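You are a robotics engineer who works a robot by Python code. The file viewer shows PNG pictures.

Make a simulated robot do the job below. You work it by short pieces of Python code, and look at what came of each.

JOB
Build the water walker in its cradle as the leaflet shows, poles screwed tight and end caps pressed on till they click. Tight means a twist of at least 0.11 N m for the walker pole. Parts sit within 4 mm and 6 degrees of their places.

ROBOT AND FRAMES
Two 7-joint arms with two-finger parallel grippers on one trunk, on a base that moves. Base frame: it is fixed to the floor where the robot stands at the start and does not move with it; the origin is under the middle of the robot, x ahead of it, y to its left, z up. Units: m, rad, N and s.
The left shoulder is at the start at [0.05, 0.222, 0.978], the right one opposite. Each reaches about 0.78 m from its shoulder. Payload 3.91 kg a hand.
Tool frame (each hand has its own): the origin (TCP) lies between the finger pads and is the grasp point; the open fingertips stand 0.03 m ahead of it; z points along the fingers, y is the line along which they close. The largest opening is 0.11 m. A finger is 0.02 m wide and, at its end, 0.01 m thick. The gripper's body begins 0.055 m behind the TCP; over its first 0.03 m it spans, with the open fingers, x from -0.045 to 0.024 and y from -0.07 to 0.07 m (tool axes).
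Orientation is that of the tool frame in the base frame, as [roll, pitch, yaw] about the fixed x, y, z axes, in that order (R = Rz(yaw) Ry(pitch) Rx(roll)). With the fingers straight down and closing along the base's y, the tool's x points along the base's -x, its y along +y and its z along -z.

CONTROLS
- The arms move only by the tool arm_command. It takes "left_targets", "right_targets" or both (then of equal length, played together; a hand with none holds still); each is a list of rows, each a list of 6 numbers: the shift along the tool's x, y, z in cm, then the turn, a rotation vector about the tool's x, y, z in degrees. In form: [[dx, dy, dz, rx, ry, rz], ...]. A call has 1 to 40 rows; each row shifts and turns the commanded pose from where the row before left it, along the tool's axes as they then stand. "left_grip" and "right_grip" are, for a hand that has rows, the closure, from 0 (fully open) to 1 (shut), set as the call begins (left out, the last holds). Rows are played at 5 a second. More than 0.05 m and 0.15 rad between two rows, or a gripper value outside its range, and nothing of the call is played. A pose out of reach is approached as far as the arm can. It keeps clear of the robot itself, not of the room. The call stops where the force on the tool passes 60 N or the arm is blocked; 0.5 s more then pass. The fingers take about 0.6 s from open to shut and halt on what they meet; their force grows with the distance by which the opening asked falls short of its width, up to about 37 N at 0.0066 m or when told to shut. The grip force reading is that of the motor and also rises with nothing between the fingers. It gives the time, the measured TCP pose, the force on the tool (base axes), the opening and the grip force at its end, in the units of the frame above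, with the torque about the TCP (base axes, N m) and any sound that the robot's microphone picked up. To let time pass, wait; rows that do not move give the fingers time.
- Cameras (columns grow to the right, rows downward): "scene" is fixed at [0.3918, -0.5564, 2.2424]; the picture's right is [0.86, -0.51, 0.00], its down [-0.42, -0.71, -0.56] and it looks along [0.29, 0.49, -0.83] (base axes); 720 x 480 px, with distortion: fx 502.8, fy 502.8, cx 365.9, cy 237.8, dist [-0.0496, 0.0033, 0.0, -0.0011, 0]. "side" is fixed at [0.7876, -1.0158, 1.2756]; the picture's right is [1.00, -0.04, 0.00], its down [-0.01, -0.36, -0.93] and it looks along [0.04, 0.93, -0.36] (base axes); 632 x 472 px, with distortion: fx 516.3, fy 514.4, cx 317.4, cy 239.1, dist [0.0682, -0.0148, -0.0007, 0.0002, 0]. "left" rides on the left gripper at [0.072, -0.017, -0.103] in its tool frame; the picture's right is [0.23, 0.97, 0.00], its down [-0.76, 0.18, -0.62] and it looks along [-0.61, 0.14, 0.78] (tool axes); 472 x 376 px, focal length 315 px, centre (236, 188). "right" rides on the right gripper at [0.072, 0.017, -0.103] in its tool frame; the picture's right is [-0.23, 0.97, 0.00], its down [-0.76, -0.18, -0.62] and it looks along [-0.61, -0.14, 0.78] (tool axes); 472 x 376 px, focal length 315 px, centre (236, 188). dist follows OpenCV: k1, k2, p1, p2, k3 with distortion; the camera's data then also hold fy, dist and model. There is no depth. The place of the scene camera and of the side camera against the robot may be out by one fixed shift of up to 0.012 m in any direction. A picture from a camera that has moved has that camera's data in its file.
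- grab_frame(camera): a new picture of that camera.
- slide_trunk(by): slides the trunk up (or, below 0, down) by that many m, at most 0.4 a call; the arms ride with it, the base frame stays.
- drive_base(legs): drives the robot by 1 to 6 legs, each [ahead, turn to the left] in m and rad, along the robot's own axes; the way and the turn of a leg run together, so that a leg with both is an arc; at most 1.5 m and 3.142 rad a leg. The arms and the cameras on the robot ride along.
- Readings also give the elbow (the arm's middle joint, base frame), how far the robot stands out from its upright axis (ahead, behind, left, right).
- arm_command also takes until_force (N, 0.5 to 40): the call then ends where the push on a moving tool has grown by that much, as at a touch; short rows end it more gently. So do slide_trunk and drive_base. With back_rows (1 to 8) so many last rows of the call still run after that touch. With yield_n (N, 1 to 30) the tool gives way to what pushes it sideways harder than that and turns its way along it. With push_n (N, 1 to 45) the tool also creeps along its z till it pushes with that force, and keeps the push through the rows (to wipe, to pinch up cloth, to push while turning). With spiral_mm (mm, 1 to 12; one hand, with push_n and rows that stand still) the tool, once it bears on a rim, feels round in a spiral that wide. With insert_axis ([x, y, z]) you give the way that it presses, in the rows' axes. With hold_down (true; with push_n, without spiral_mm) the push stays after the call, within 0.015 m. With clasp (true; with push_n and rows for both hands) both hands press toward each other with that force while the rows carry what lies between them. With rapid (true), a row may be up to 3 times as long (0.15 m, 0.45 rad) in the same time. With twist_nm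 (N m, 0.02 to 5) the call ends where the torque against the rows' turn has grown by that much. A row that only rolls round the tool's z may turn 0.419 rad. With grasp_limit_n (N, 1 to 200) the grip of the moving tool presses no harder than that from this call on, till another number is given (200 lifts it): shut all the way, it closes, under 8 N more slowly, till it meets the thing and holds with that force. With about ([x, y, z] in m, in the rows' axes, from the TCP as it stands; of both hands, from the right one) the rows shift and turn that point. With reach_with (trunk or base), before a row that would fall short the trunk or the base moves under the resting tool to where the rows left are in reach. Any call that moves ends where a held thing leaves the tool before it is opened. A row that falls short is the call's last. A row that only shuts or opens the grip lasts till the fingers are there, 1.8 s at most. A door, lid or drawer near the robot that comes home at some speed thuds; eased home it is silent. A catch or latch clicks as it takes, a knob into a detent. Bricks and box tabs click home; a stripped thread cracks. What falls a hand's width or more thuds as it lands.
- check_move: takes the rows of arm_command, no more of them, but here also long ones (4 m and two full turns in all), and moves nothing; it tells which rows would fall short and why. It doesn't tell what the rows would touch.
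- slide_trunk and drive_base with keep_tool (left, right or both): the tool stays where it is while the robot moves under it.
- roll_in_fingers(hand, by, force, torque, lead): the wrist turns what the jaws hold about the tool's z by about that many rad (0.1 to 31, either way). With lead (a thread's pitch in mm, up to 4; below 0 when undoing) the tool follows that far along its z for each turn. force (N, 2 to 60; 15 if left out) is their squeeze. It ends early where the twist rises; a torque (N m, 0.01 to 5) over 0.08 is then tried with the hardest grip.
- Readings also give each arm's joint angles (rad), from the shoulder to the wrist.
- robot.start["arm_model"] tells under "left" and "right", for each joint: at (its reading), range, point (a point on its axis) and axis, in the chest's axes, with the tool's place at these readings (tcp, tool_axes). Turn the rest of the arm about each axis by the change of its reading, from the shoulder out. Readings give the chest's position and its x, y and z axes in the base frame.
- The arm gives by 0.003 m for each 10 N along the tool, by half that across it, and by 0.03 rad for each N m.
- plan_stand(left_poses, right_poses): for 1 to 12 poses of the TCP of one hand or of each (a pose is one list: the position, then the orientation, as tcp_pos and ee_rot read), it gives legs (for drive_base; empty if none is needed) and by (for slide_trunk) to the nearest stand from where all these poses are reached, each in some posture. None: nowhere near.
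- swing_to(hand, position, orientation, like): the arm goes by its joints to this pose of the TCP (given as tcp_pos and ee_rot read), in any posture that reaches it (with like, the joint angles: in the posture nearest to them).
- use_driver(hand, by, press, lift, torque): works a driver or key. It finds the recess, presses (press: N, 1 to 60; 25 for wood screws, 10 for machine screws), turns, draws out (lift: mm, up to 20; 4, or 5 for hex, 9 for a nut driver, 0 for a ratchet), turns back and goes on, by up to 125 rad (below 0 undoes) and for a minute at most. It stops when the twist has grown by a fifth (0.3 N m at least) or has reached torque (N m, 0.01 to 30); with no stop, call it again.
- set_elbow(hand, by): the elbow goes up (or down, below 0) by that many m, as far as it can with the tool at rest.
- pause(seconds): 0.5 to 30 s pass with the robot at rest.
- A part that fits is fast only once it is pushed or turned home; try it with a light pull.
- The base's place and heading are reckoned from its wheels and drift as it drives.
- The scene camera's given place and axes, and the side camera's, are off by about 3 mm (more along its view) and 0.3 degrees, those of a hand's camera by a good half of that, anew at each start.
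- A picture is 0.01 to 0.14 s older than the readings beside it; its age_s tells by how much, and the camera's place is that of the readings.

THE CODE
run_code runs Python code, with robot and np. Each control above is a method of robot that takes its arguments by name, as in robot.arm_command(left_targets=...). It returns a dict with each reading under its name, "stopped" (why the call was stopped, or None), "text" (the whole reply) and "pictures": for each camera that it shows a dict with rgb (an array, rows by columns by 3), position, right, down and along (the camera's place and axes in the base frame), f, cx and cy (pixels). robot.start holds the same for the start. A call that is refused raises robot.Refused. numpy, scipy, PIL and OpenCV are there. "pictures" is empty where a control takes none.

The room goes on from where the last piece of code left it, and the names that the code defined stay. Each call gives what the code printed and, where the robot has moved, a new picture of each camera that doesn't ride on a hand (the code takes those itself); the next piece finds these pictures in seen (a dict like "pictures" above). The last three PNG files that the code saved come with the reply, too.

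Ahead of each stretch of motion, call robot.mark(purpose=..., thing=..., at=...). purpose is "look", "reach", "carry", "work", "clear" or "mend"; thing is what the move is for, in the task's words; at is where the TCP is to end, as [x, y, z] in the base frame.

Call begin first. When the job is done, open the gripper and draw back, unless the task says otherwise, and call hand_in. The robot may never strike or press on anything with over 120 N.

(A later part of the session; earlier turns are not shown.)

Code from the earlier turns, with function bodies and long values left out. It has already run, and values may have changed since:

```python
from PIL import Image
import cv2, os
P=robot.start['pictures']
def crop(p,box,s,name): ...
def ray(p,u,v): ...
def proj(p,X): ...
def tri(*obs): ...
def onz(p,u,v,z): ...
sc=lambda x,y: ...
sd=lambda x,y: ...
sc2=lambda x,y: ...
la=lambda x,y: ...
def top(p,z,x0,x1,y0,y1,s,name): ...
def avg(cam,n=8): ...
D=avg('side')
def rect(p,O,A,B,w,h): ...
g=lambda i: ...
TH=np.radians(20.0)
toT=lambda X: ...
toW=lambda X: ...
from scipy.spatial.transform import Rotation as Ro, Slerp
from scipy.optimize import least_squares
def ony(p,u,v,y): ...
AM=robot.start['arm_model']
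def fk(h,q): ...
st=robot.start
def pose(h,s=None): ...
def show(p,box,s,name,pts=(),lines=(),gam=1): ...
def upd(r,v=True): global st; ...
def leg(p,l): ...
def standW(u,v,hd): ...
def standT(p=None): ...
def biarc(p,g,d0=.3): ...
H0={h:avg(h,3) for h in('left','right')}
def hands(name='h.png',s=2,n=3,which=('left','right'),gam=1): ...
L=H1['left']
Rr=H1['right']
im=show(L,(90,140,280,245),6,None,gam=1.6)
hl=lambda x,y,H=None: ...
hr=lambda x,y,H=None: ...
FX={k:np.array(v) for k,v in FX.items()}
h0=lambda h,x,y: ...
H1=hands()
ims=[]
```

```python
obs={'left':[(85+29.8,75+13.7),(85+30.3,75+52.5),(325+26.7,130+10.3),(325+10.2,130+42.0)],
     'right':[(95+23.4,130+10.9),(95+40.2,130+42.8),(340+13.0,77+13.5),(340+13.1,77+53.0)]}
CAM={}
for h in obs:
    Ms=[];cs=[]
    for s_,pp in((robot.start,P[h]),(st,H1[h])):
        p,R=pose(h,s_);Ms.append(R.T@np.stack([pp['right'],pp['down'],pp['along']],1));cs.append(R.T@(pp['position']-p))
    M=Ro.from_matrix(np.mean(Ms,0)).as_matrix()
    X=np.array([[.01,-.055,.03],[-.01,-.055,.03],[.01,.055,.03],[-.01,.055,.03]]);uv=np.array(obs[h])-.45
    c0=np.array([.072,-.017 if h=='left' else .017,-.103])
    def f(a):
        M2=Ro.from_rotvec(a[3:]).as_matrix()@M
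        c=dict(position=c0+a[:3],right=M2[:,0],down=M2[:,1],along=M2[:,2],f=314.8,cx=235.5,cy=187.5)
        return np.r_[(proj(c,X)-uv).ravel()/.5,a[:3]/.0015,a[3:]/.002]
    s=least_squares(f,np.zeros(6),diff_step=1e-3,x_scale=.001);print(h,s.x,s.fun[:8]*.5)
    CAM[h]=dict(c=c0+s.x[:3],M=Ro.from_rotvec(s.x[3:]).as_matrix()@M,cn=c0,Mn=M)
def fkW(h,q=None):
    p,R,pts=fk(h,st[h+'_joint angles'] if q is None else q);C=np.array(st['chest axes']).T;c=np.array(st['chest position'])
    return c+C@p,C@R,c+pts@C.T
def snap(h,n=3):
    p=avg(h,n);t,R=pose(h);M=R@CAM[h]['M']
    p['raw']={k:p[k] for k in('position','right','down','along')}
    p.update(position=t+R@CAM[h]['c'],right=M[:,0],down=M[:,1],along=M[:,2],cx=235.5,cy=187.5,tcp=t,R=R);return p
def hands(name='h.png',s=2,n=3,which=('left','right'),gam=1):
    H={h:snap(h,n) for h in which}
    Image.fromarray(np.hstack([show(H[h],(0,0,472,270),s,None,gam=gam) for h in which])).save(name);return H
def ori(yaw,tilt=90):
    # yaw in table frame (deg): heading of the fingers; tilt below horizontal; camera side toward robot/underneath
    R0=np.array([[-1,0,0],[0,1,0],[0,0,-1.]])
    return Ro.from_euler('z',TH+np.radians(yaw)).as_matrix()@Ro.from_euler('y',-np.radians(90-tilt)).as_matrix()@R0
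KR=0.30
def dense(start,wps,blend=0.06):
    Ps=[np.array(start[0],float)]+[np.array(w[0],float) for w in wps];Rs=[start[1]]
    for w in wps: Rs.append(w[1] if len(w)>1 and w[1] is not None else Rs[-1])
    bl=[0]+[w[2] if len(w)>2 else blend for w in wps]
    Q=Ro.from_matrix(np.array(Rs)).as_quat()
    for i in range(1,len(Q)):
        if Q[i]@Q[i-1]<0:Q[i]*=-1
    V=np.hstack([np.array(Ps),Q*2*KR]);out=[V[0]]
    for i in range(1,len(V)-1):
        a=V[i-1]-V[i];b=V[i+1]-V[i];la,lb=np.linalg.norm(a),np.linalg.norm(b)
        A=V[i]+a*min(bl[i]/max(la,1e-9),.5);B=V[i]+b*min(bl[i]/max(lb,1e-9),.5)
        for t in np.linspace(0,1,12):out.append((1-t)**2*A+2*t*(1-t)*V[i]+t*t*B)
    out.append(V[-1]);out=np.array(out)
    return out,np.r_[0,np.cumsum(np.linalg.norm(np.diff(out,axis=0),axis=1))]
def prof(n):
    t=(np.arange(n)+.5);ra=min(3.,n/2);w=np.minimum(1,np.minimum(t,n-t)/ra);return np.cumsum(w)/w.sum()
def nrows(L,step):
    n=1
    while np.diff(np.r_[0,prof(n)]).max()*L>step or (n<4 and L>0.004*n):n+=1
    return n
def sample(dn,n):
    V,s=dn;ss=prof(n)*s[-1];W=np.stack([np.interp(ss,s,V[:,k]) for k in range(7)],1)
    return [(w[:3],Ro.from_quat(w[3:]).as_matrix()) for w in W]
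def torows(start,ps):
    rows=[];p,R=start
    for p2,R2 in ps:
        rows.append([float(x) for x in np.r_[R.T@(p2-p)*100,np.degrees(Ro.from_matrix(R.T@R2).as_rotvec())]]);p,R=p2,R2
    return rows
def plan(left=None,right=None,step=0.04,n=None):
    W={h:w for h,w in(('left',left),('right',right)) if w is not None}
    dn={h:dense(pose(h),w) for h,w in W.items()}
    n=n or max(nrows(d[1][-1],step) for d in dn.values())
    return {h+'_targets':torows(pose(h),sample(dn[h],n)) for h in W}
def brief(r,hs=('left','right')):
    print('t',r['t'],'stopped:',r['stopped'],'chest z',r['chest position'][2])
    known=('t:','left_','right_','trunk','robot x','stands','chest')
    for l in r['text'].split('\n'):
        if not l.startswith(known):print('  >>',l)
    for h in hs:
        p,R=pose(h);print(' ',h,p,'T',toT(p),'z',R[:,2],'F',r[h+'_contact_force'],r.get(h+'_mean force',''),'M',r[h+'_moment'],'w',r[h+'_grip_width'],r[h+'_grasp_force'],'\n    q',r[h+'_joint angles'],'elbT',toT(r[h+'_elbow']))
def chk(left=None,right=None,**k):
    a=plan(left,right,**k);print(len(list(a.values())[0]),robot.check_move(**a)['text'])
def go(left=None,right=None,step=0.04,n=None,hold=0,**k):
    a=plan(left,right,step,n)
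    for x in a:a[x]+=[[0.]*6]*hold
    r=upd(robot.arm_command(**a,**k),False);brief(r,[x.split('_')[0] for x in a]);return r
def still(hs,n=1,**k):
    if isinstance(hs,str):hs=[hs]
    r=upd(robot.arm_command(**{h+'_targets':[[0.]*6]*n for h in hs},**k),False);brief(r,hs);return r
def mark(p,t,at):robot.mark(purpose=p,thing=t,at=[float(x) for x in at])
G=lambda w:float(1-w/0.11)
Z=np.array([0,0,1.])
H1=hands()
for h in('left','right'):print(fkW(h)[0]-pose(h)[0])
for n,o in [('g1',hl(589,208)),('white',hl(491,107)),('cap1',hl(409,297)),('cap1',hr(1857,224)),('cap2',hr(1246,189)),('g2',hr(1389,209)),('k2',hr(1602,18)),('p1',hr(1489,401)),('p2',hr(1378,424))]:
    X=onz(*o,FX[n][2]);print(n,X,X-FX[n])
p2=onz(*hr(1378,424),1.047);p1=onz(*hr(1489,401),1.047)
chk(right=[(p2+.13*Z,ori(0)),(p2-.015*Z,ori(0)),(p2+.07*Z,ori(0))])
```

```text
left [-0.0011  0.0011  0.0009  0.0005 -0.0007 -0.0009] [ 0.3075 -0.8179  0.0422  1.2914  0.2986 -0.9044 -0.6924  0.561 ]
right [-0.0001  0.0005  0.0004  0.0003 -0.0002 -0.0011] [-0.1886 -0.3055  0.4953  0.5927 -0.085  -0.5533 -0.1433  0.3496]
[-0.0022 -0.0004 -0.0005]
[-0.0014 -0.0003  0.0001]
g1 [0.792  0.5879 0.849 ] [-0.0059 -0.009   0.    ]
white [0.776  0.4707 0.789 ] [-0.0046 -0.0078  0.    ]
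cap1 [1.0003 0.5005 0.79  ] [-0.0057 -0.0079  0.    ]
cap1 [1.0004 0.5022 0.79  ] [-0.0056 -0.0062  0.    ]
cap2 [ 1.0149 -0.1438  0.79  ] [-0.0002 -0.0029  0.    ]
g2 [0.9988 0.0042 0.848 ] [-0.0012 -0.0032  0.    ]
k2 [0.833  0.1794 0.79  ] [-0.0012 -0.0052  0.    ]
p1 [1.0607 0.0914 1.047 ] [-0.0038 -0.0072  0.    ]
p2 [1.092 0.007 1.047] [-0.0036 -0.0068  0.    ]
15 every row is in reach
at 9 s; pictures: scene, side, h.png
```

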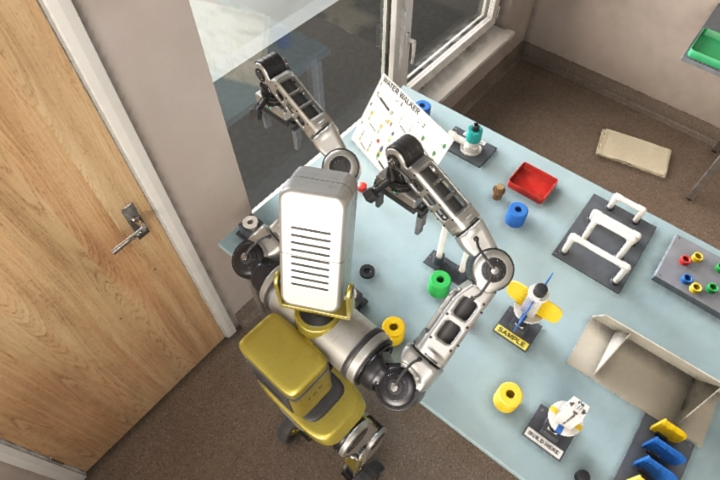

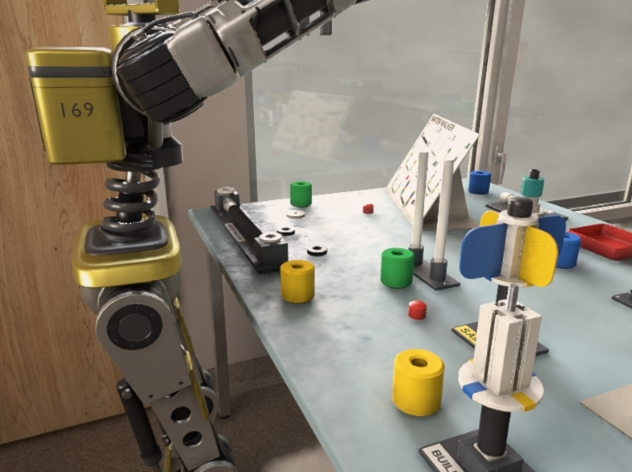

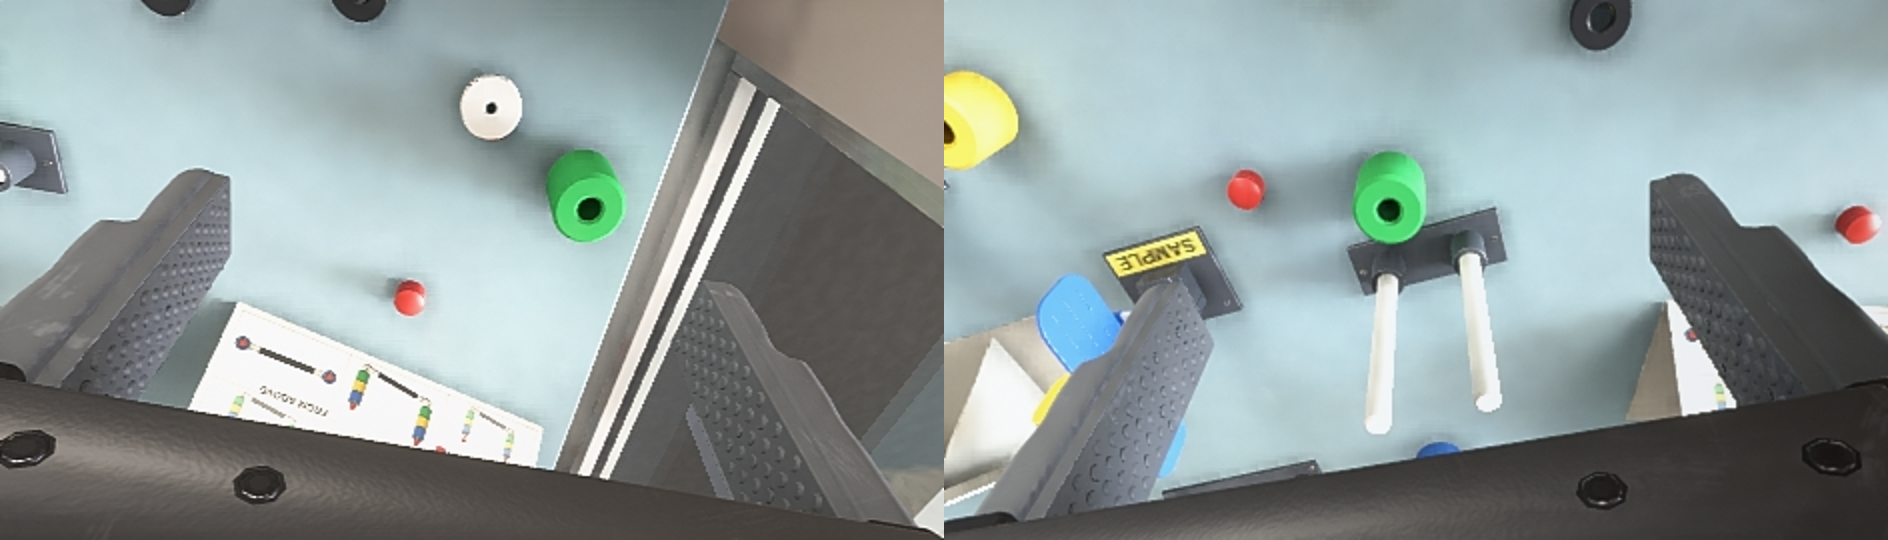

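```python
mark('reach','walker pole',p2-.015*Z)
r=go(right=[(p2+.12*Z,ori(0),.08),(p2+.05*Z,ori(0))],right_grip=G(.055))
H2=hands(which=('right',),s=3,gam=1.3)
```

```text
t 11.8 stopped: None chest z 1.2277
  >> right joints allow a turn about the tool's z of: [5.585, -0.349]
  right [1.0917 0.0082 1.0963] T [ 0.4241 -0.7256  1.0963] z [ 0.0007 -0.0047 -1.    ] F [0.5, -0.3, 0.1]  M [0.01, 0.02, 0.04] w 0.0547 0.1 
    q [1.716, -0.024, -1.702, 0.552, -1.384, 1.625, -2.613] elbT [ 0.1656 -0.853   1.2663]
at 12 s; pictures: scene, side, h.png
```

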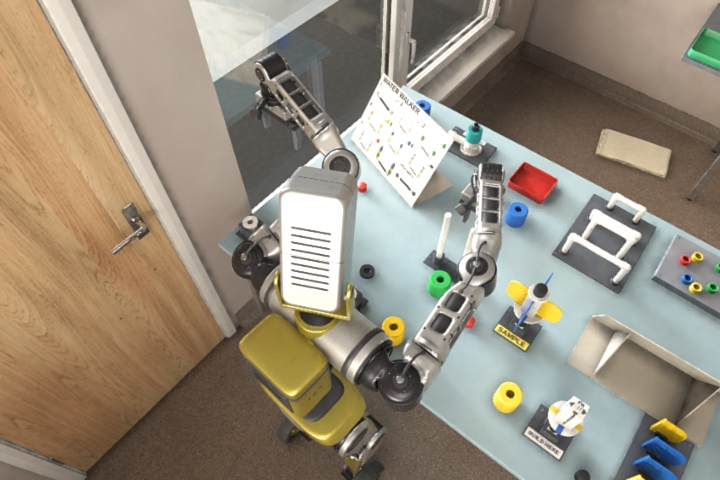

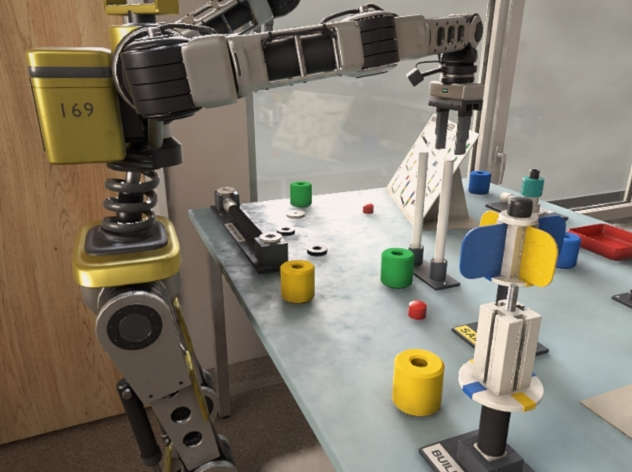

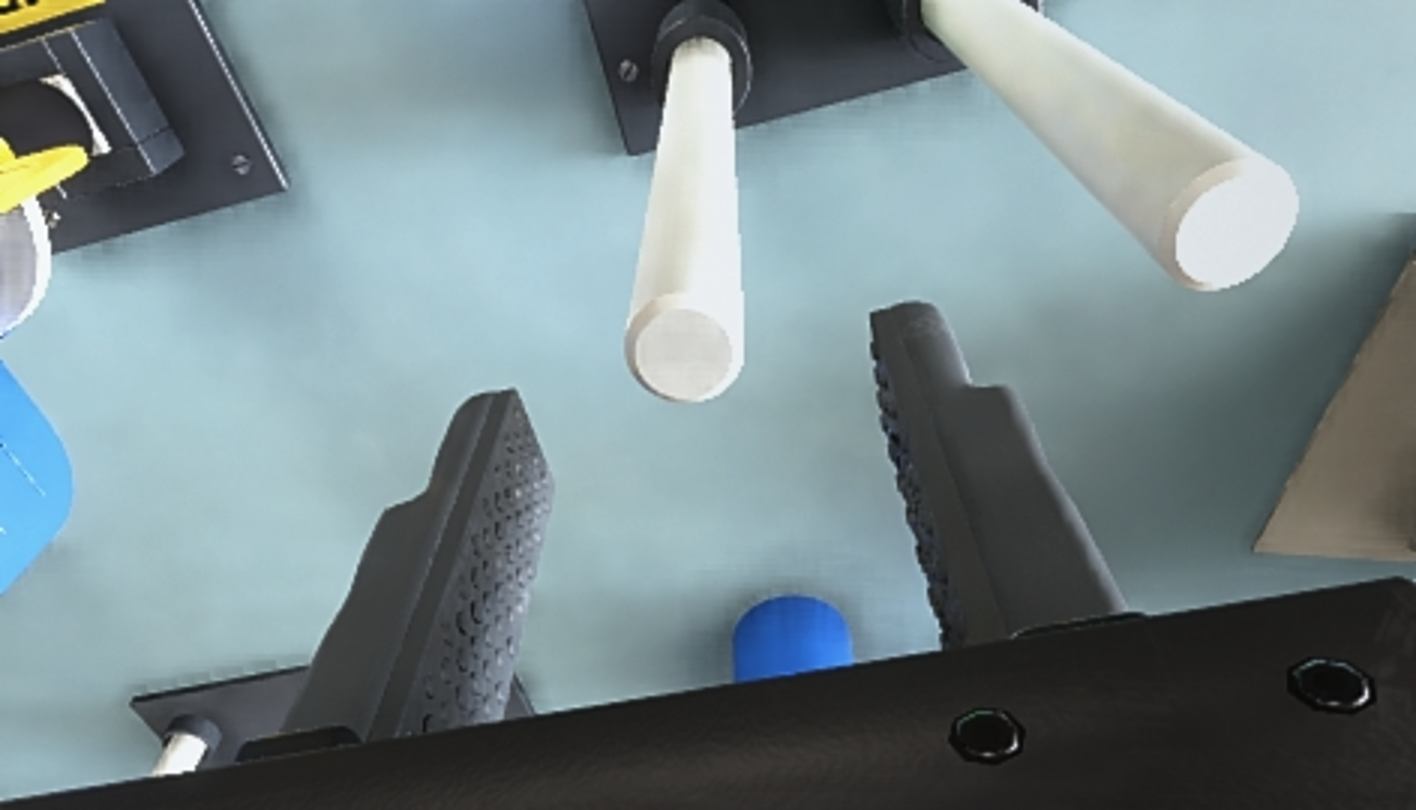

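```python
px=lambda p,x,y,s=3:(p,(x+.5)/s-.5,(y+.5)/s-.5)
def circ(c,r,ax=Z,n=60):
    ax=np.array(ax,float);ax/=np.linalg.norm(ax);a=np.cross(ax,[1,0,0] if abs(ax[0])<.9 else [0,1,0]);a/=np.linalg.norm(a);b=np.cross(ax,a);t=np.linspace(0,2*np.pi,n)[:,None]
    return np.array(c)+r*(np.cos(t)*a+np.sin(t)*b)
Rr=H2['right']
p2,e=tri(px(Rr,684,354),(H1['right'],190+164/6-.5,60+912/6-.5));print(p2,e)
p1,e=tri(px(Rr,1236,231),(H1['right'],190+495/6-.5,60+847/6-.5));print(p1,e)
print(onz(*px(Rr,684,354),1.047),onz(*px(Rr,701,68),0.828))
show(Rr,(180,0,450,150),5,'a.png',lines=[circ(p-Z*d,rr) for p in(p1,p2) for d,rr in((0,.0085),(.0015,.01),(.219,.01))],gam=1.3);
```

```text
[1.0943 0.006  1.0438] [0.0011, 0.0011]
[1.0603 0.0904 1.0478] [0.0007, 0.0007]
[1.0926 0.0048 1.047 ] [1.0898 0.0053 0.828 ]
at 12 s; pictures: a.png
```

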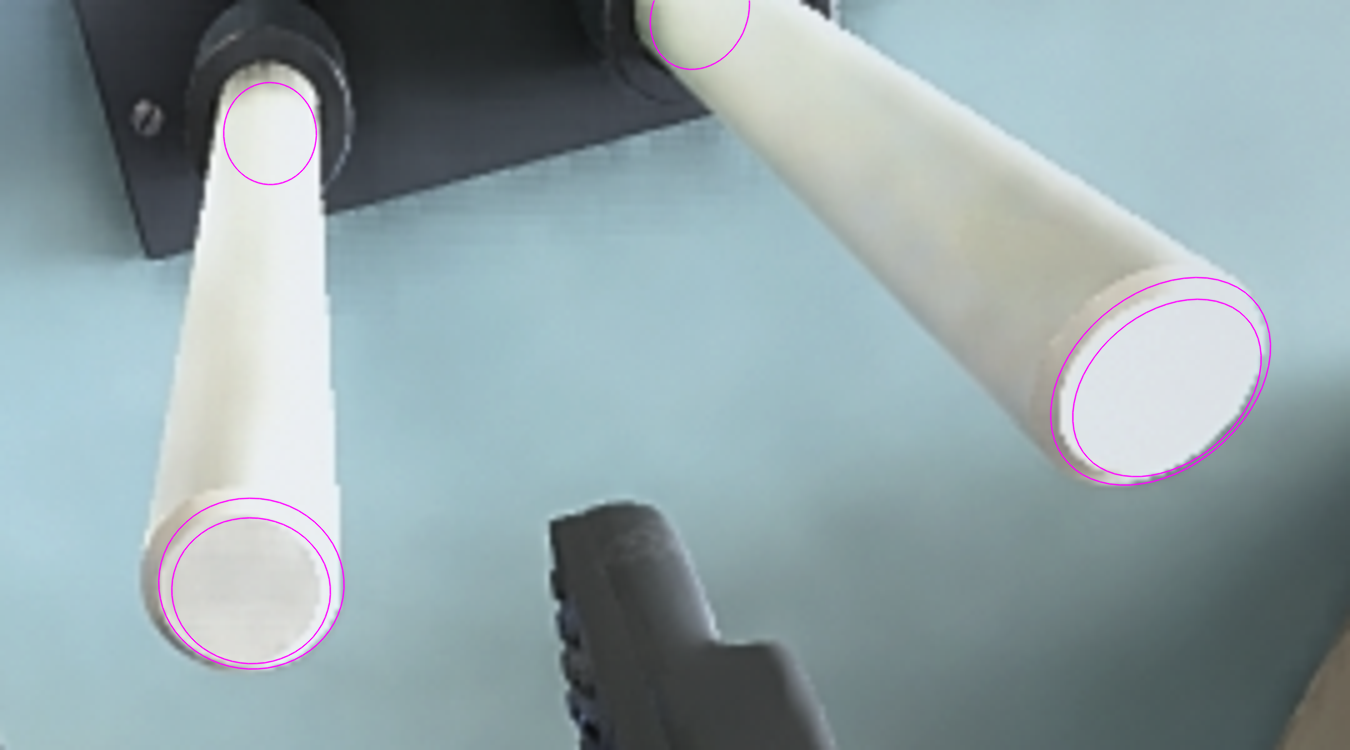

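```python
p2=onz(*px(Rr,684,354),1.046);p1=onz(*px(Rr,1236,231),1.046);print(p1,p2)
r=go(right=[(p2-.015*Z,ori(0))],step=.03)
H3=hands(which=('right',),s=3,gam=1.3)
def cyl_lines(p,c,ax,rad,a,b):
    ax=np.array(ax,float);d=np.array(p['position'])-c;d-=ax*(d@ax);L=np.linalg.norm(d);d/=L;n=np.cross(ax,d);ca=rad/L;sa=np.sqrt(1-ca*ca)
    return [np.array([c+rad*(ca*d+s*sa*n)+t*ax for t in np.linspace(a,b,20)]) for s in(-1,1)]
t,R=pose('right');Rr=H3['right']
show(Rr,(100,0,400,250),4,'h.png',lines=cyl_lines(Rr,t,R[:,2],.0105,-.015,.2)+[circ(t-R[:,2]*.015,.0085,R[:,2])],gam=1.3);
```

```text
[1.0604 0.0908 1.046 ] [1.0931 0.0048 1.046 ]
t 13.0 stopped: None chest z 1.2277
  >> right joints allow a turn about the tool's z of: [5.585, -0.349]
  right [1.0923 0.0045 1.0308] T [ 0.4234 -0.7293  1.0308] z [-0.0016  0.0075 -1.    ] F [0.0, 0.0, -0.5]  M [-0.01, -0.01, -0.01] w 0.0547 0.2 
    q [1.609, 0.024, -1.726, 0.637, -1.419, 1.504, -2.573] elbT [ 0.1664 -0.8679  1.2358]
at 13 s; pictures: scene, side, h.png
```

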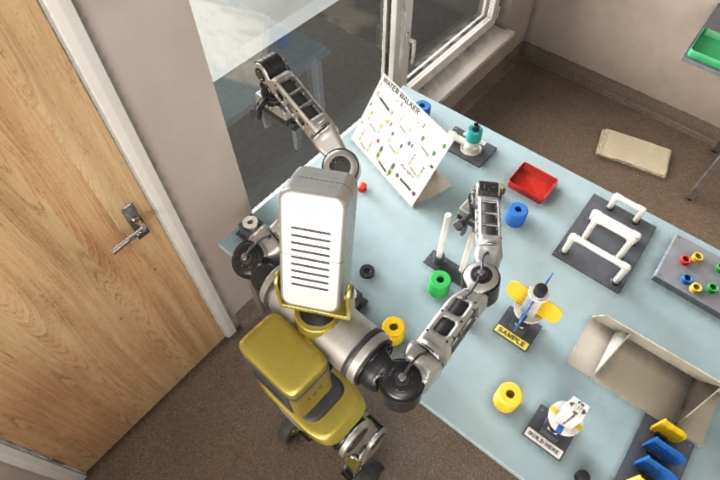

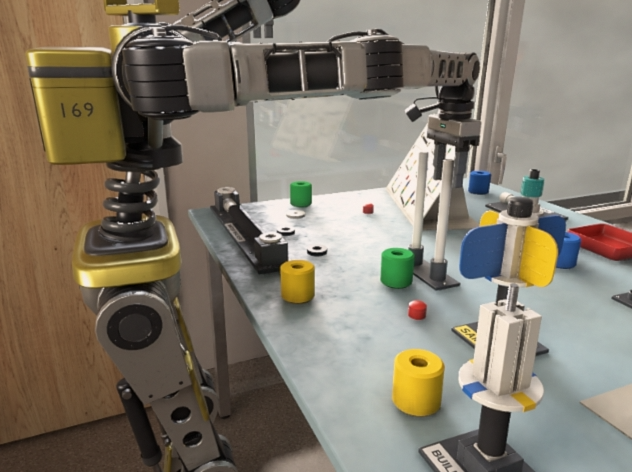

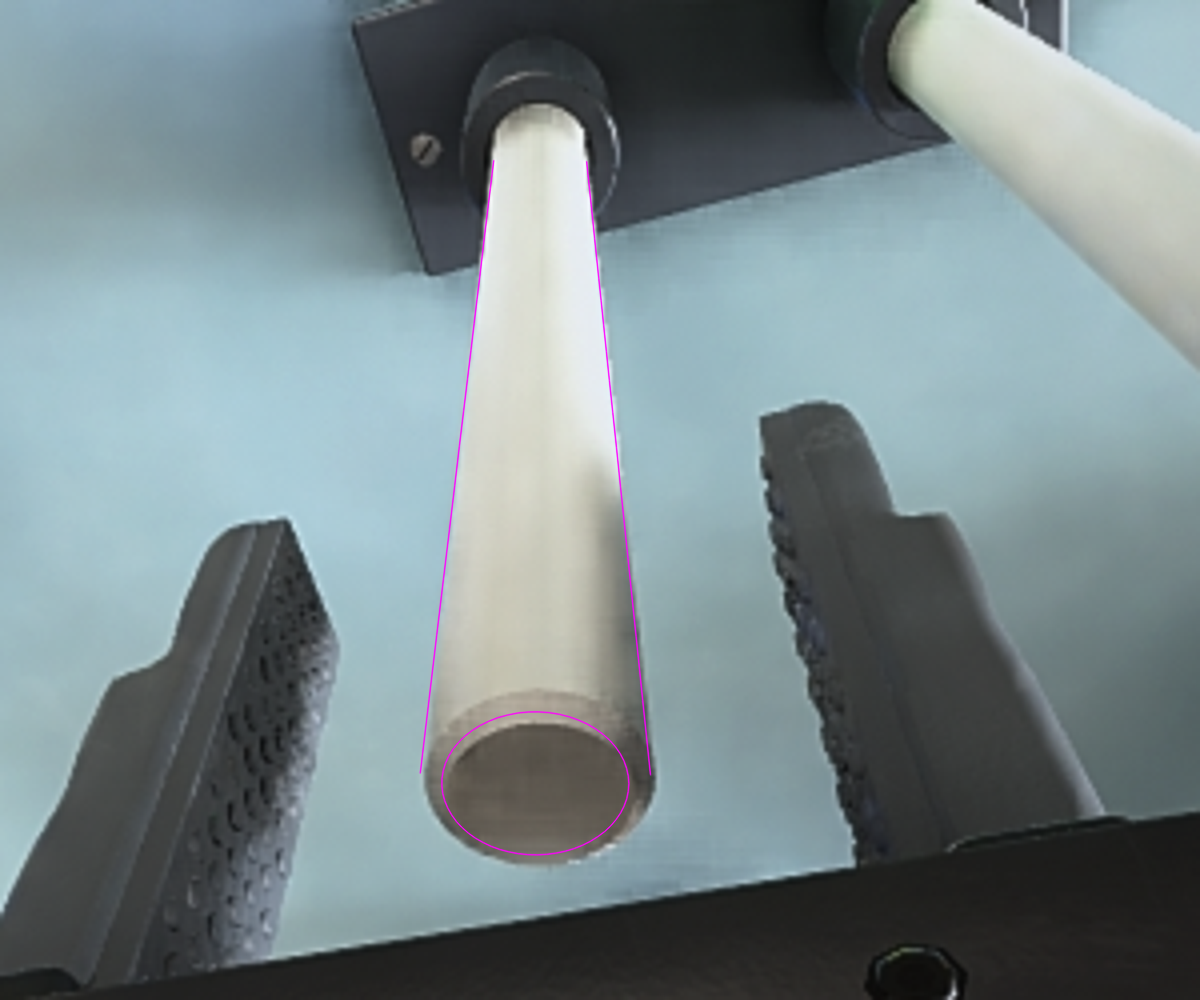

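```python
r=still('right',1,right_grip=1.0)
t,R=pose('right')
wR=[(t+.10*Z,ori(0),.025),(toW([.25,-.86,1.135]),ori(0))]
wL=[(p1+.12*Z,ori(-45),.08),(p1+.05*Z,ori(-45))]
chk(left=wL,right=wR)
sL=FX['sockL']+[-.005,-.009,0]
chk(left=wL+[(p1-.015*Z,),(p1+.09*Z,),(sL+.28*Z,ori(65)),(sL+.22*Z,)],right=wR)
```

```text
t 13.7 stopped: None chest z 1.2277
  >> right joints allow a turn about the tool's z of: [5.585, -0.349]
  right [1.0924 0.0043 1.0308] T [ 0.4234 -0.7295  1.0308] z [ 0.0009  0.0063 -1.    ] F [0.9, -0.1, -0.1] [-0.09, 0.13, 0.15] M [0.0, -0.02, -0.03] w 0.0197 36.8 
    q [1.609, 0.026, -1.726, 0.637, -1.419, 1.506, -2.571] elbT [ 0.1664 -0.8679  1.2358]
19 left hand would fall short: row 9, 10, 11, 12, 13, 14, 15, 16, 17, 18, 19 (row 9: the arm would meet the robot's body; short by 0.033 m and 0.052 rad; another posture of the arm reaches the last pose; with reach_with the robot looks for a place from which the rows are in reach)
Traceback (most recent call last):
  File "code17", line 8, in <module>
    chk(left=wL+[(p1-.015*Z,),(p1+.09*Z,),(sL+.28*Z,ori(65)),(sL+.22*Z,)],right=wR)
    ~~~^^^^^^^^^^^^^^^^^^^^^^^^^^^^^^^^^^^^^^^^^^^^^^^^^^^^^^^^^^^^^^^^^^^^^^^^^^^^
  File "code13", line 74, in chk
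    a=plan(left,right,**k);print(len(list(a.values())[0]),robot.check_move(**a)['text'])
                                                          ~~~~~~~~~~~~~~~~^^^^^
Refused: the rows must be a list of 1 to 40 entries
at 14 s; pictures: scene, side
```

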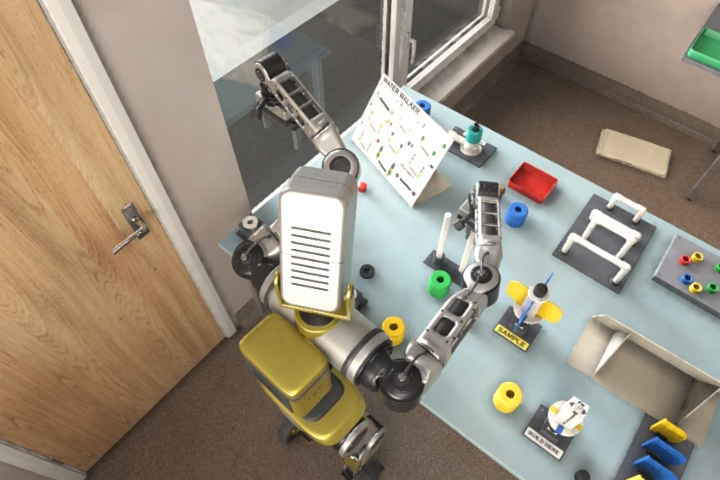

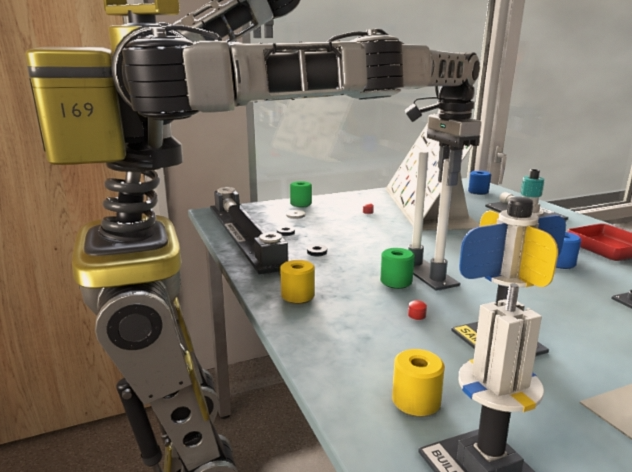

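```python
mark('carry','walker pole',[.718,.104,1.08])
r=go(right=wR)
H4=hands(which=('right',),s=3,gam=1.3)
LIM=np.array(AM['left']['range'])
def chestpose(stand=None,z=None):
    if stand is None: c=np.array(st['chest position']);C=np.array(st['chest axes']).T
    else:
        w=standW(*stand);c=np.array([w[0],w[1],st['chest position'][2]]);C=Ro.from_euler('z',w[2]).as_matrix()
    if z is not None:c[2]=z
    return c,C
def ik(h,p,R,q0,j3=None,ch=None,w=1e-3):
    c,C=ch or chestpose();pl=C.T@(p-c);Rl=C.T@R;q0=np.clip(q0,LIM[:,0]+1e-3,LIM[:,1]-1e-3)
    def f(q):
        a,B,_=fk(h,q);e=np.r_[a-pl,.3*cv2.Rodrigues(B@Rl.T)[0].ravel(),w*(q-q0)]
        return e if j3 is None else np.r_[e,.1*(q[2]-j3)]
    s=least_squares(f,q0,bounds=(LIM[:,0],LIM[:,1]),max_nfev=40);return s.x,np.linalg.norm(s.fun[:6])
qc=np.array(st['left_joint angles']);a0=pose('left')[0];b0=p1+.06*Z
for yaw in(0,-60,60):
  for j3,j5,j6 in[(-1.5,1.5,-1.6),(-1,1,-1.6),(-.5,.5,-1.7),(0,0,-1.8),(.35,2.8,1.8),(-1.5,-1.6,1.6)]:
    best=min((ik('left',b0,ori(yaw),[1.6,-.2,j3,.6,j5,j6,j7],j3) for j7 in(-2,0,2)),key=lambda x:round(x[1],3))
    q,e=best;T=np.array([fkW('left',qc+(q-qc)*s)[0] for s in np.linspace(0,1,21)]);d=(b0-a0)/np.linalg.norm(b0-a0)
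    dev=np.linalg.norm(np.cross(T-a0,d),axis=1).max();print(yaw,q.round(2),round(e,4),'dev',dev.round(2),'minz',T[:,2].min().round(2),'maxv',toT(T)[:,1].max().round(2))
```

```text
t 16.3 stopped: None chest z 1.2263
  >> right joints allow a turn about the tool's z of: [5.411, -0.873]
  right [ 0.9716 -0.1754  1.1366] T [ 0.2485 -0.8571  1.1366] z [-0.0025 -0.0047 -1.    ] F [-0.5, 0.7, -0.7]  M [-0.01, -0.01, 0.0] w 0.0201 37.2 
    q [1.925, 0.819, -1.698, 1.819, -1.304, 1.646, -2.182] elbT [ 0.069  -1.0783  1.3009]
0 [ 1.68 -0.13 -1.5   0.43  1.57 -1.7   0.59] 0.0 dev 0.57 minz 1.11 maxv -0.14
0 [ 1.58 -0.16 -1.    0.43  1.05 -1.8   0.56] 0.0 dev 0.54 minz 1.11 maxv -0.13
0 [ 1.5  -0.24 -0.5   0.43  0.51 -1.88  0.48] 0.0 dev 0.5 minz 1.11 maxv -0.12
0 [ 1.47 -0.34  0.    0.43 -0.03 -1.91  0.37] 0.0 dev 0.46 minz 1.11 maxv -0.12
0 [ 1.52 -0.4   0.35  0.37  2.76  1.87 -2.84] 0.0021 dev 0.17 minz 1.11 maxv -0.22
0 [ 1.68 -0.13 -1.5   0.43 -1.58  1.7  -2.55] 0.0 dev 0.46 minz 1.11 maxv -0.21
-60 [ 1.68 -0.12 -1.5   0.43  1.57 -1.7  -0.45] 0.0 dev 0.57 minz 1.11 maxv -0.14
-60 [ 1.58 -0.16 -1.    0.43  1.05 -1.8  -0.48] 0.0 dev 0.54 minz 1.11 maxv -0.13
-60 [ 1.5  -0.24 -0.5   0.43  0.51 -1.88 -0.57] 0.0 dev 0.5 minz 1.11 maxv -0.12
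-60 [ 1.47 -0.34  0.    0.43 -0.03 -1.91 -0.68] 0.0 dev 0.46 minz 1.11 maxv -0.12
-60 [ 1.52 -0.4   0.35  0.37  2.76  1.87  2.4 ] 0.0021 dev 0.17 minz 1.11 maxv -0.22
-60 [ 1.68 -0.13 -1.5   0.43 -1.58  1.7   2.69] 0.0 dev 0.46 minz 1.11 maxv -0.21
60 [ 1.68 -0.13 -1.5   0.43  1.57 -1.7   1.64] 0.0 dev 0.57 minz 1.11 maxv -0.14
60 [ 1.58 -0.16 -1.    0.43  1.05 -1.8   1.61] 0.0 dev 0.54 minz 1.11 maxv -0.13
60 [ 1.5  -0.24 -0.5   0.43  0.51 -1.88  1.53] 0.0 dev 0.5 minz 1.11 maxv -0.12
60 [ 1.47 -0.34  0.    0.43 -0.03 -1.91  1.41] 0.0 dev 0.46 minz 1.11 maxv -0.12
60 [ 1.52 -0.4   0.35  0.37  2.76  1.87 -1.79] 0.002 dev 0.17 minz 1.11 maxv -0.22
60 [ 1.68 -0.13 -1.5   0.43 -1.58  1.7  -1.5 ] 0.0 dev 0.46 minz 1.11 maxv -0.21
at 16 s; pictures: scene, side, h.png
```

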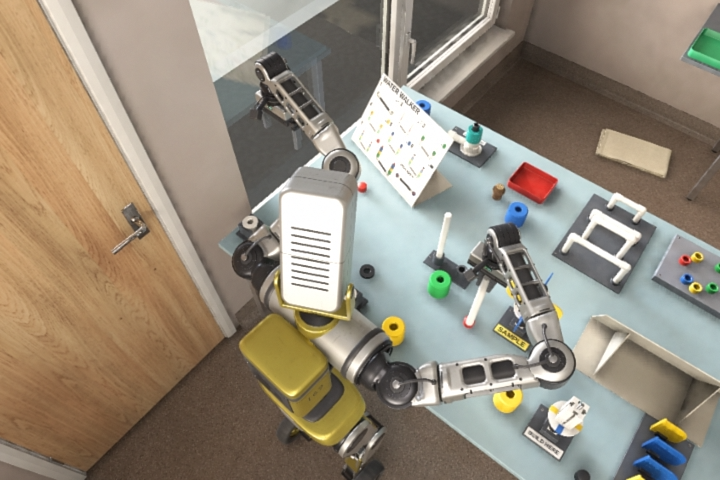

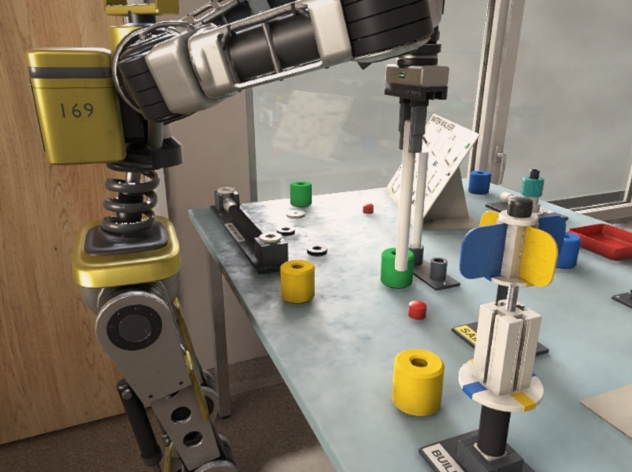

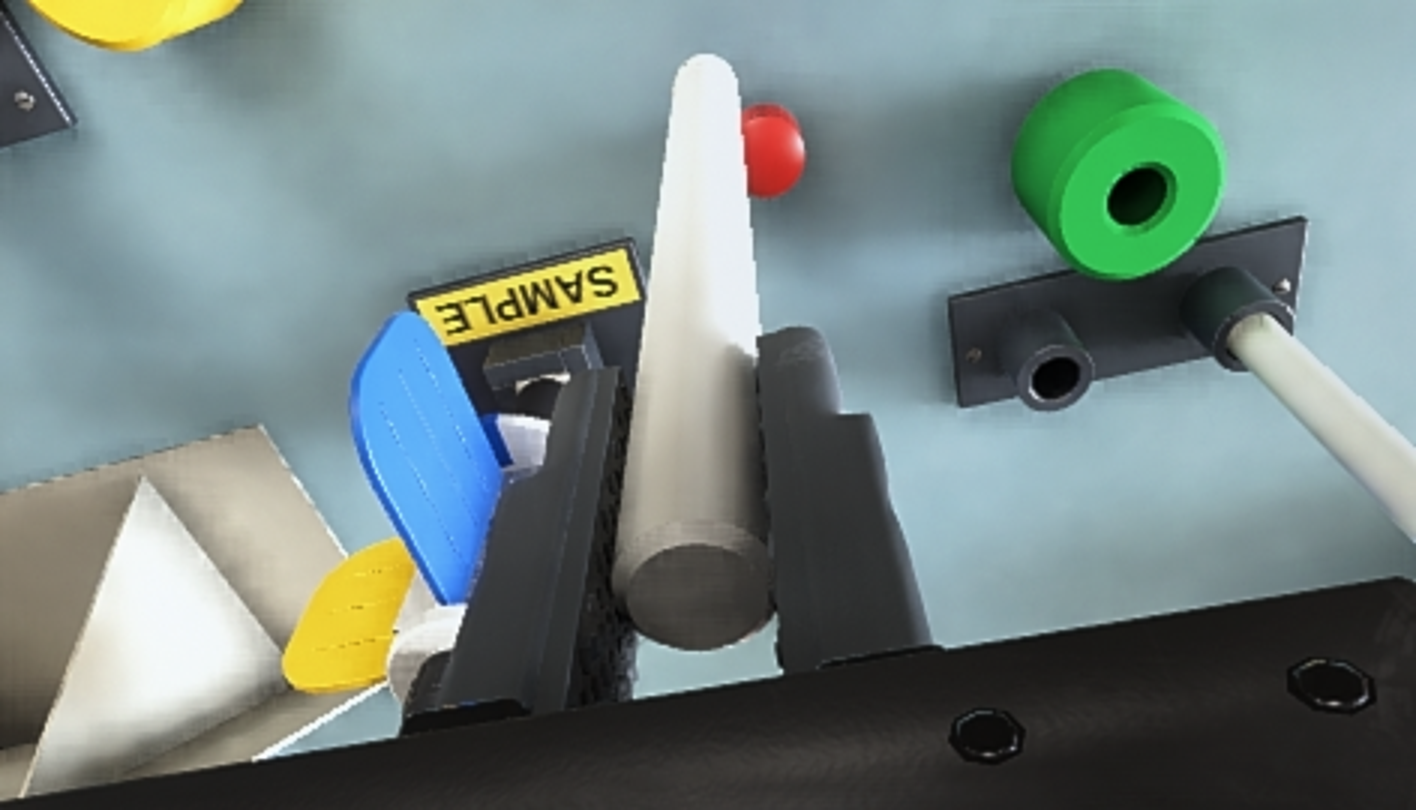

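```python
b0=p1+.10*Z+np.array([-.035,0.005,0])
mark('reach','walker pole',p1-.015*Z)
def swing(h,p,R,q):
    r=upd(robot.swing_to(hand=h,position=[float(x) for x in p],orientation=[float(x) for x in Ro.from_matrix(R).as_euler('xyz')],like=[float(x) for x in q]),False);brief(r,[h]);return r
q,e=ik('left',b0,ori(0),[1.6,-.2,-1.2,.6,1.2,-1.7,.5],-1.2);print(q,e)
try: r=swing('left',b0,ori(0),q);H5=hands(which=('left',),s=3,gam=1.3)
except robot.Refused as ex: print(ex)
```

```text
[ 1.6301  0.0541 -1.2     0.8267  1.3556 -1.8842  0.7864] 5.140525174876062e-06
t 26.1 stopped: None chest z 1.2267
  left [1.0249 0.0958 1.1453] T [ 0.3913 -0.6204  1.1453] z [-0.0031  0.0027 -1.    ] F [-0.3, -0.7, 0.5]  M [-0.01, 0.02, 0.02] w 0.1098 0.0 
    q [1.644, 0.058, -1.236, 0.827, 1.389, -1.871, 0.794] elbT [ 0.1843 -0.439   1.2539]
at 26 s; pictures: scene, side, h.png
```

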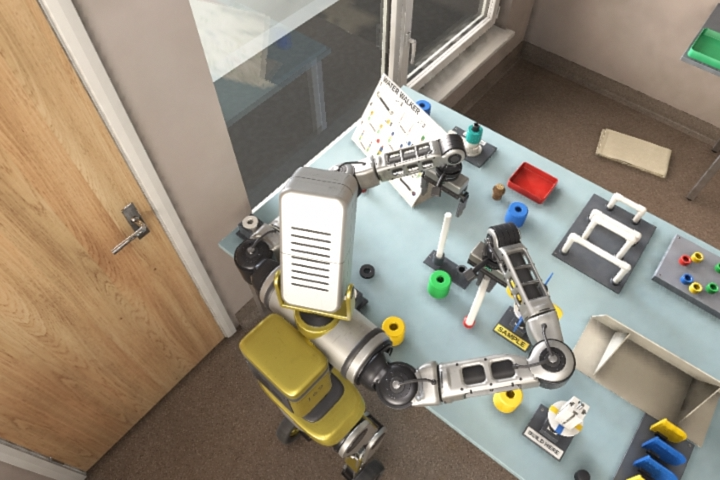

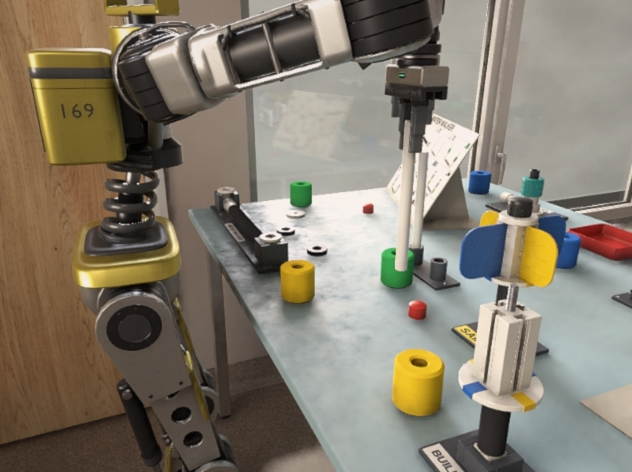

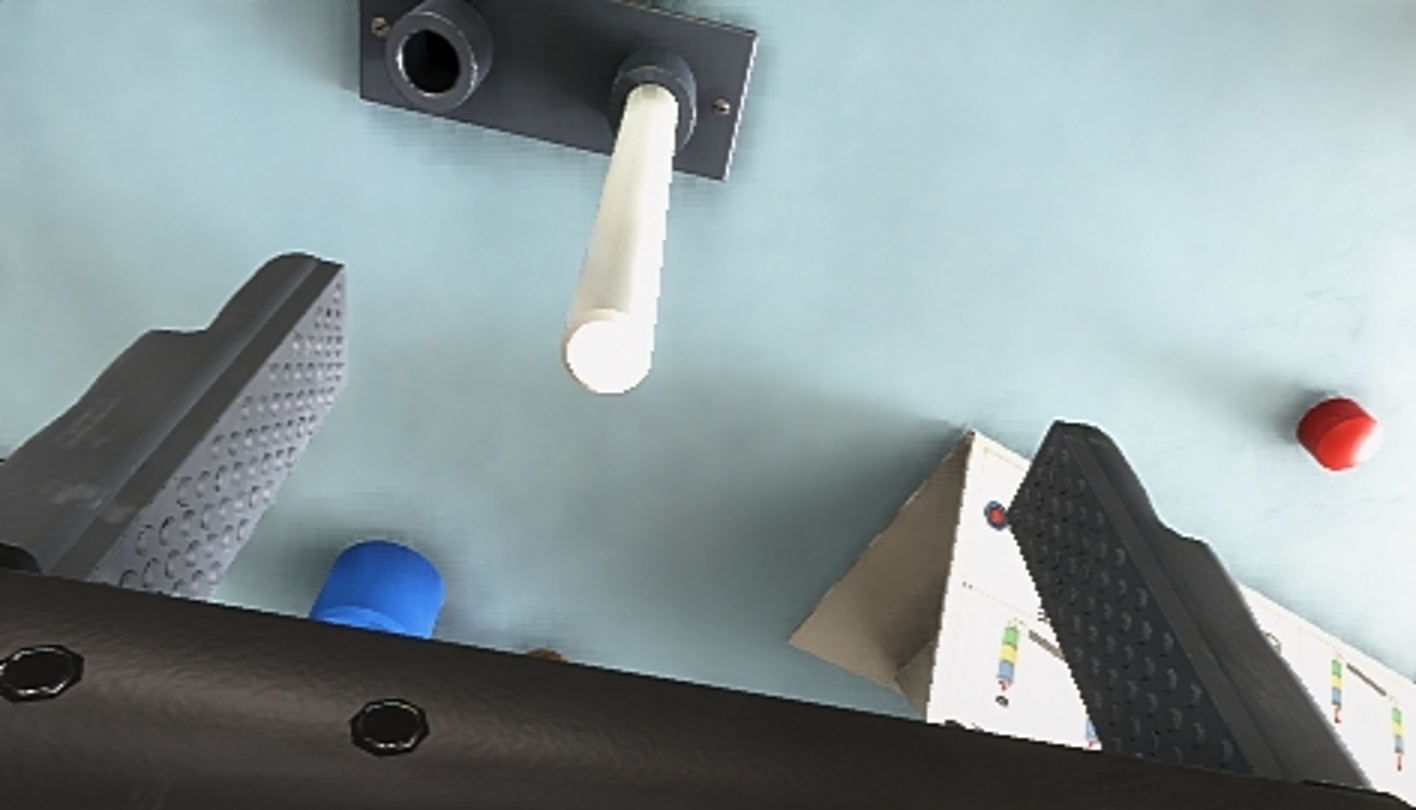

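```python
L=H5['left'];p1L=onz(*px(L,608,355),1.046);print(p1L,p1)
p1g=(p1L+p1)/2
wL=[(p1g+.05*Z,ori(0),.03),(p1g-.015*Z,ori(0))]
chk(left=wL+[(p1g+.075*Z,)])
r=go(left=wL,step=.03,left_grip=G(.055))
H6=hands(which=('left',));t,R=pose('left');L=H6['left']
show(L,(80,0,380,250),4,'h.png',lines=cyl_lines(L,t,R[:,2],.0105,-.015,.2)+[circ(t-R[:,2]*.015,.0085,R[:,2])],gam=1.3);
```

```text
[1.0586 0.0912 1.046 ] [1.0604 0.0908 1.046 ]
8 every row is in reach
t 28.1 stopped: None chest z 1.2267
  >> left joints allow a turn about the tool's z of: [3.665, -2.269]
  left [1.0605 0.0886 1.0308] T [ 0.4223 -0.6394  1.0308] z [ 0.0009 -0.0024 -1.    ] F [-0.7, -0.3, 0.3]  M [-0.03, 0.0, 0.03] w 0.0548 0.1 
    q [1.482, -0.086, -1.281, 0.543, 1.272, -1.641, 0.642] elbT [ 0.1794 -0.4783  1.2057]
at 28 s; pictures: scene, side, h.png
```

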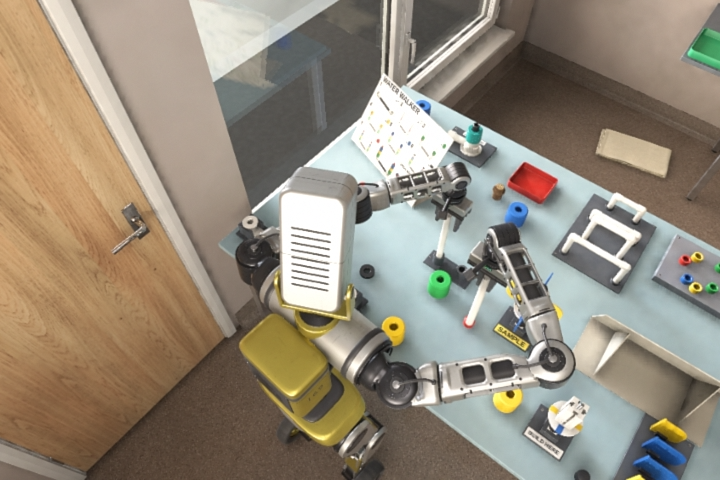

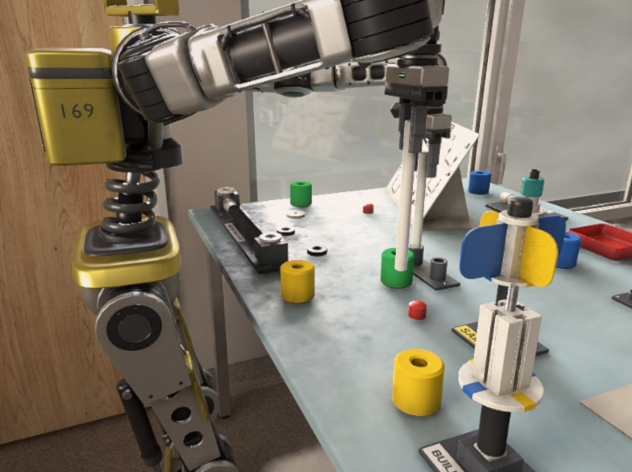

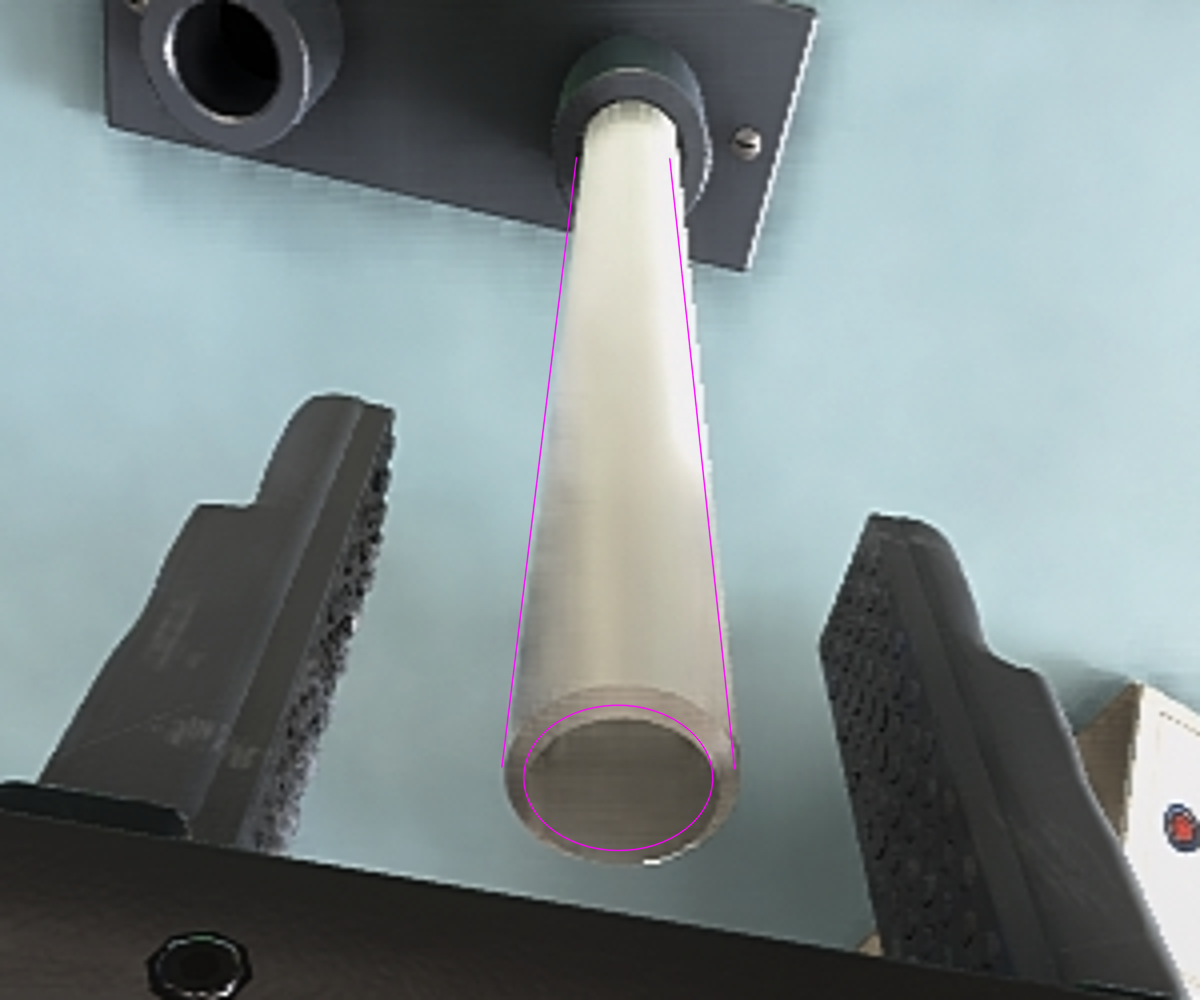

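```python
r=still('left',1,left_grip=1.0)
D2=avg('side',4);t,R=pose('right');dF=np.array([.003,.005,0])
show(D2,(370,120,440,290),6,'a.png',pts=[t+dF+R[:,2]*d for d in(.03,.22,.23,.24,.25)],gam=1.3)
sL=FX['sockL']+[-.005,-.009,0];sR=FX['sockR']+[-.002,-.006,-.001]
tl,_=pose('left')
wL=[(tl+.09*Z,ori(0),.02),(toW([.33,-.35,1.135]),ori(75),.12),(sL+.28*Z,ori(150),.02),(sL+.262*Z,)]
wR=[(toW([.2,-.72,1.135]),ori(15),.1),(sR+.28*Z,ori(70),.02),(sR+.262*Z,)]
chk(left=wL,right=wR)
print(ik('right',sR+.262*Z,ori(70),st['right_joint angles'],-1.7),ik('left',sL+.262*Z,ori(150),[1.5,1.5,-1.5,1.5,1.5,-1.6,2.3]))
```

```text
t 28.7 stopped: None chest z 1.2267
  >> left joints allow a turn about the tool's z of: [3.665, -2.269]
  left [1.0603 0.0899 1.0317] T [ 0.4225 -0.6381  1.0317] z [ 0.0009 -0.0024 -1.    ] F [-0.7, -0.9, 0.4] [0.2, 0.22, -0.01] M [0.01, 0.06, -0.01] w 0.02 36.9 
    q [1.482, -0.087, -1.281, 0.541, 1.272, -1.642, 0.642] elbT [ 0.1794 -0.4783  1.2057]
31 every row is in reach
(array([ 2.0708, -0.2382, -1.6999,  1.5878, -1.0757,  1.3355, -2.6662]), np.float64(6.283336471869357e-06)) (array([ 1.5821,  1.8624, -1.3287,  1.6546,  1.5892, -1.8231,  2.449 ]), np.float64(2.9031990697299483e-06))
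at 29 s; pictures: scene, side, a.png
```

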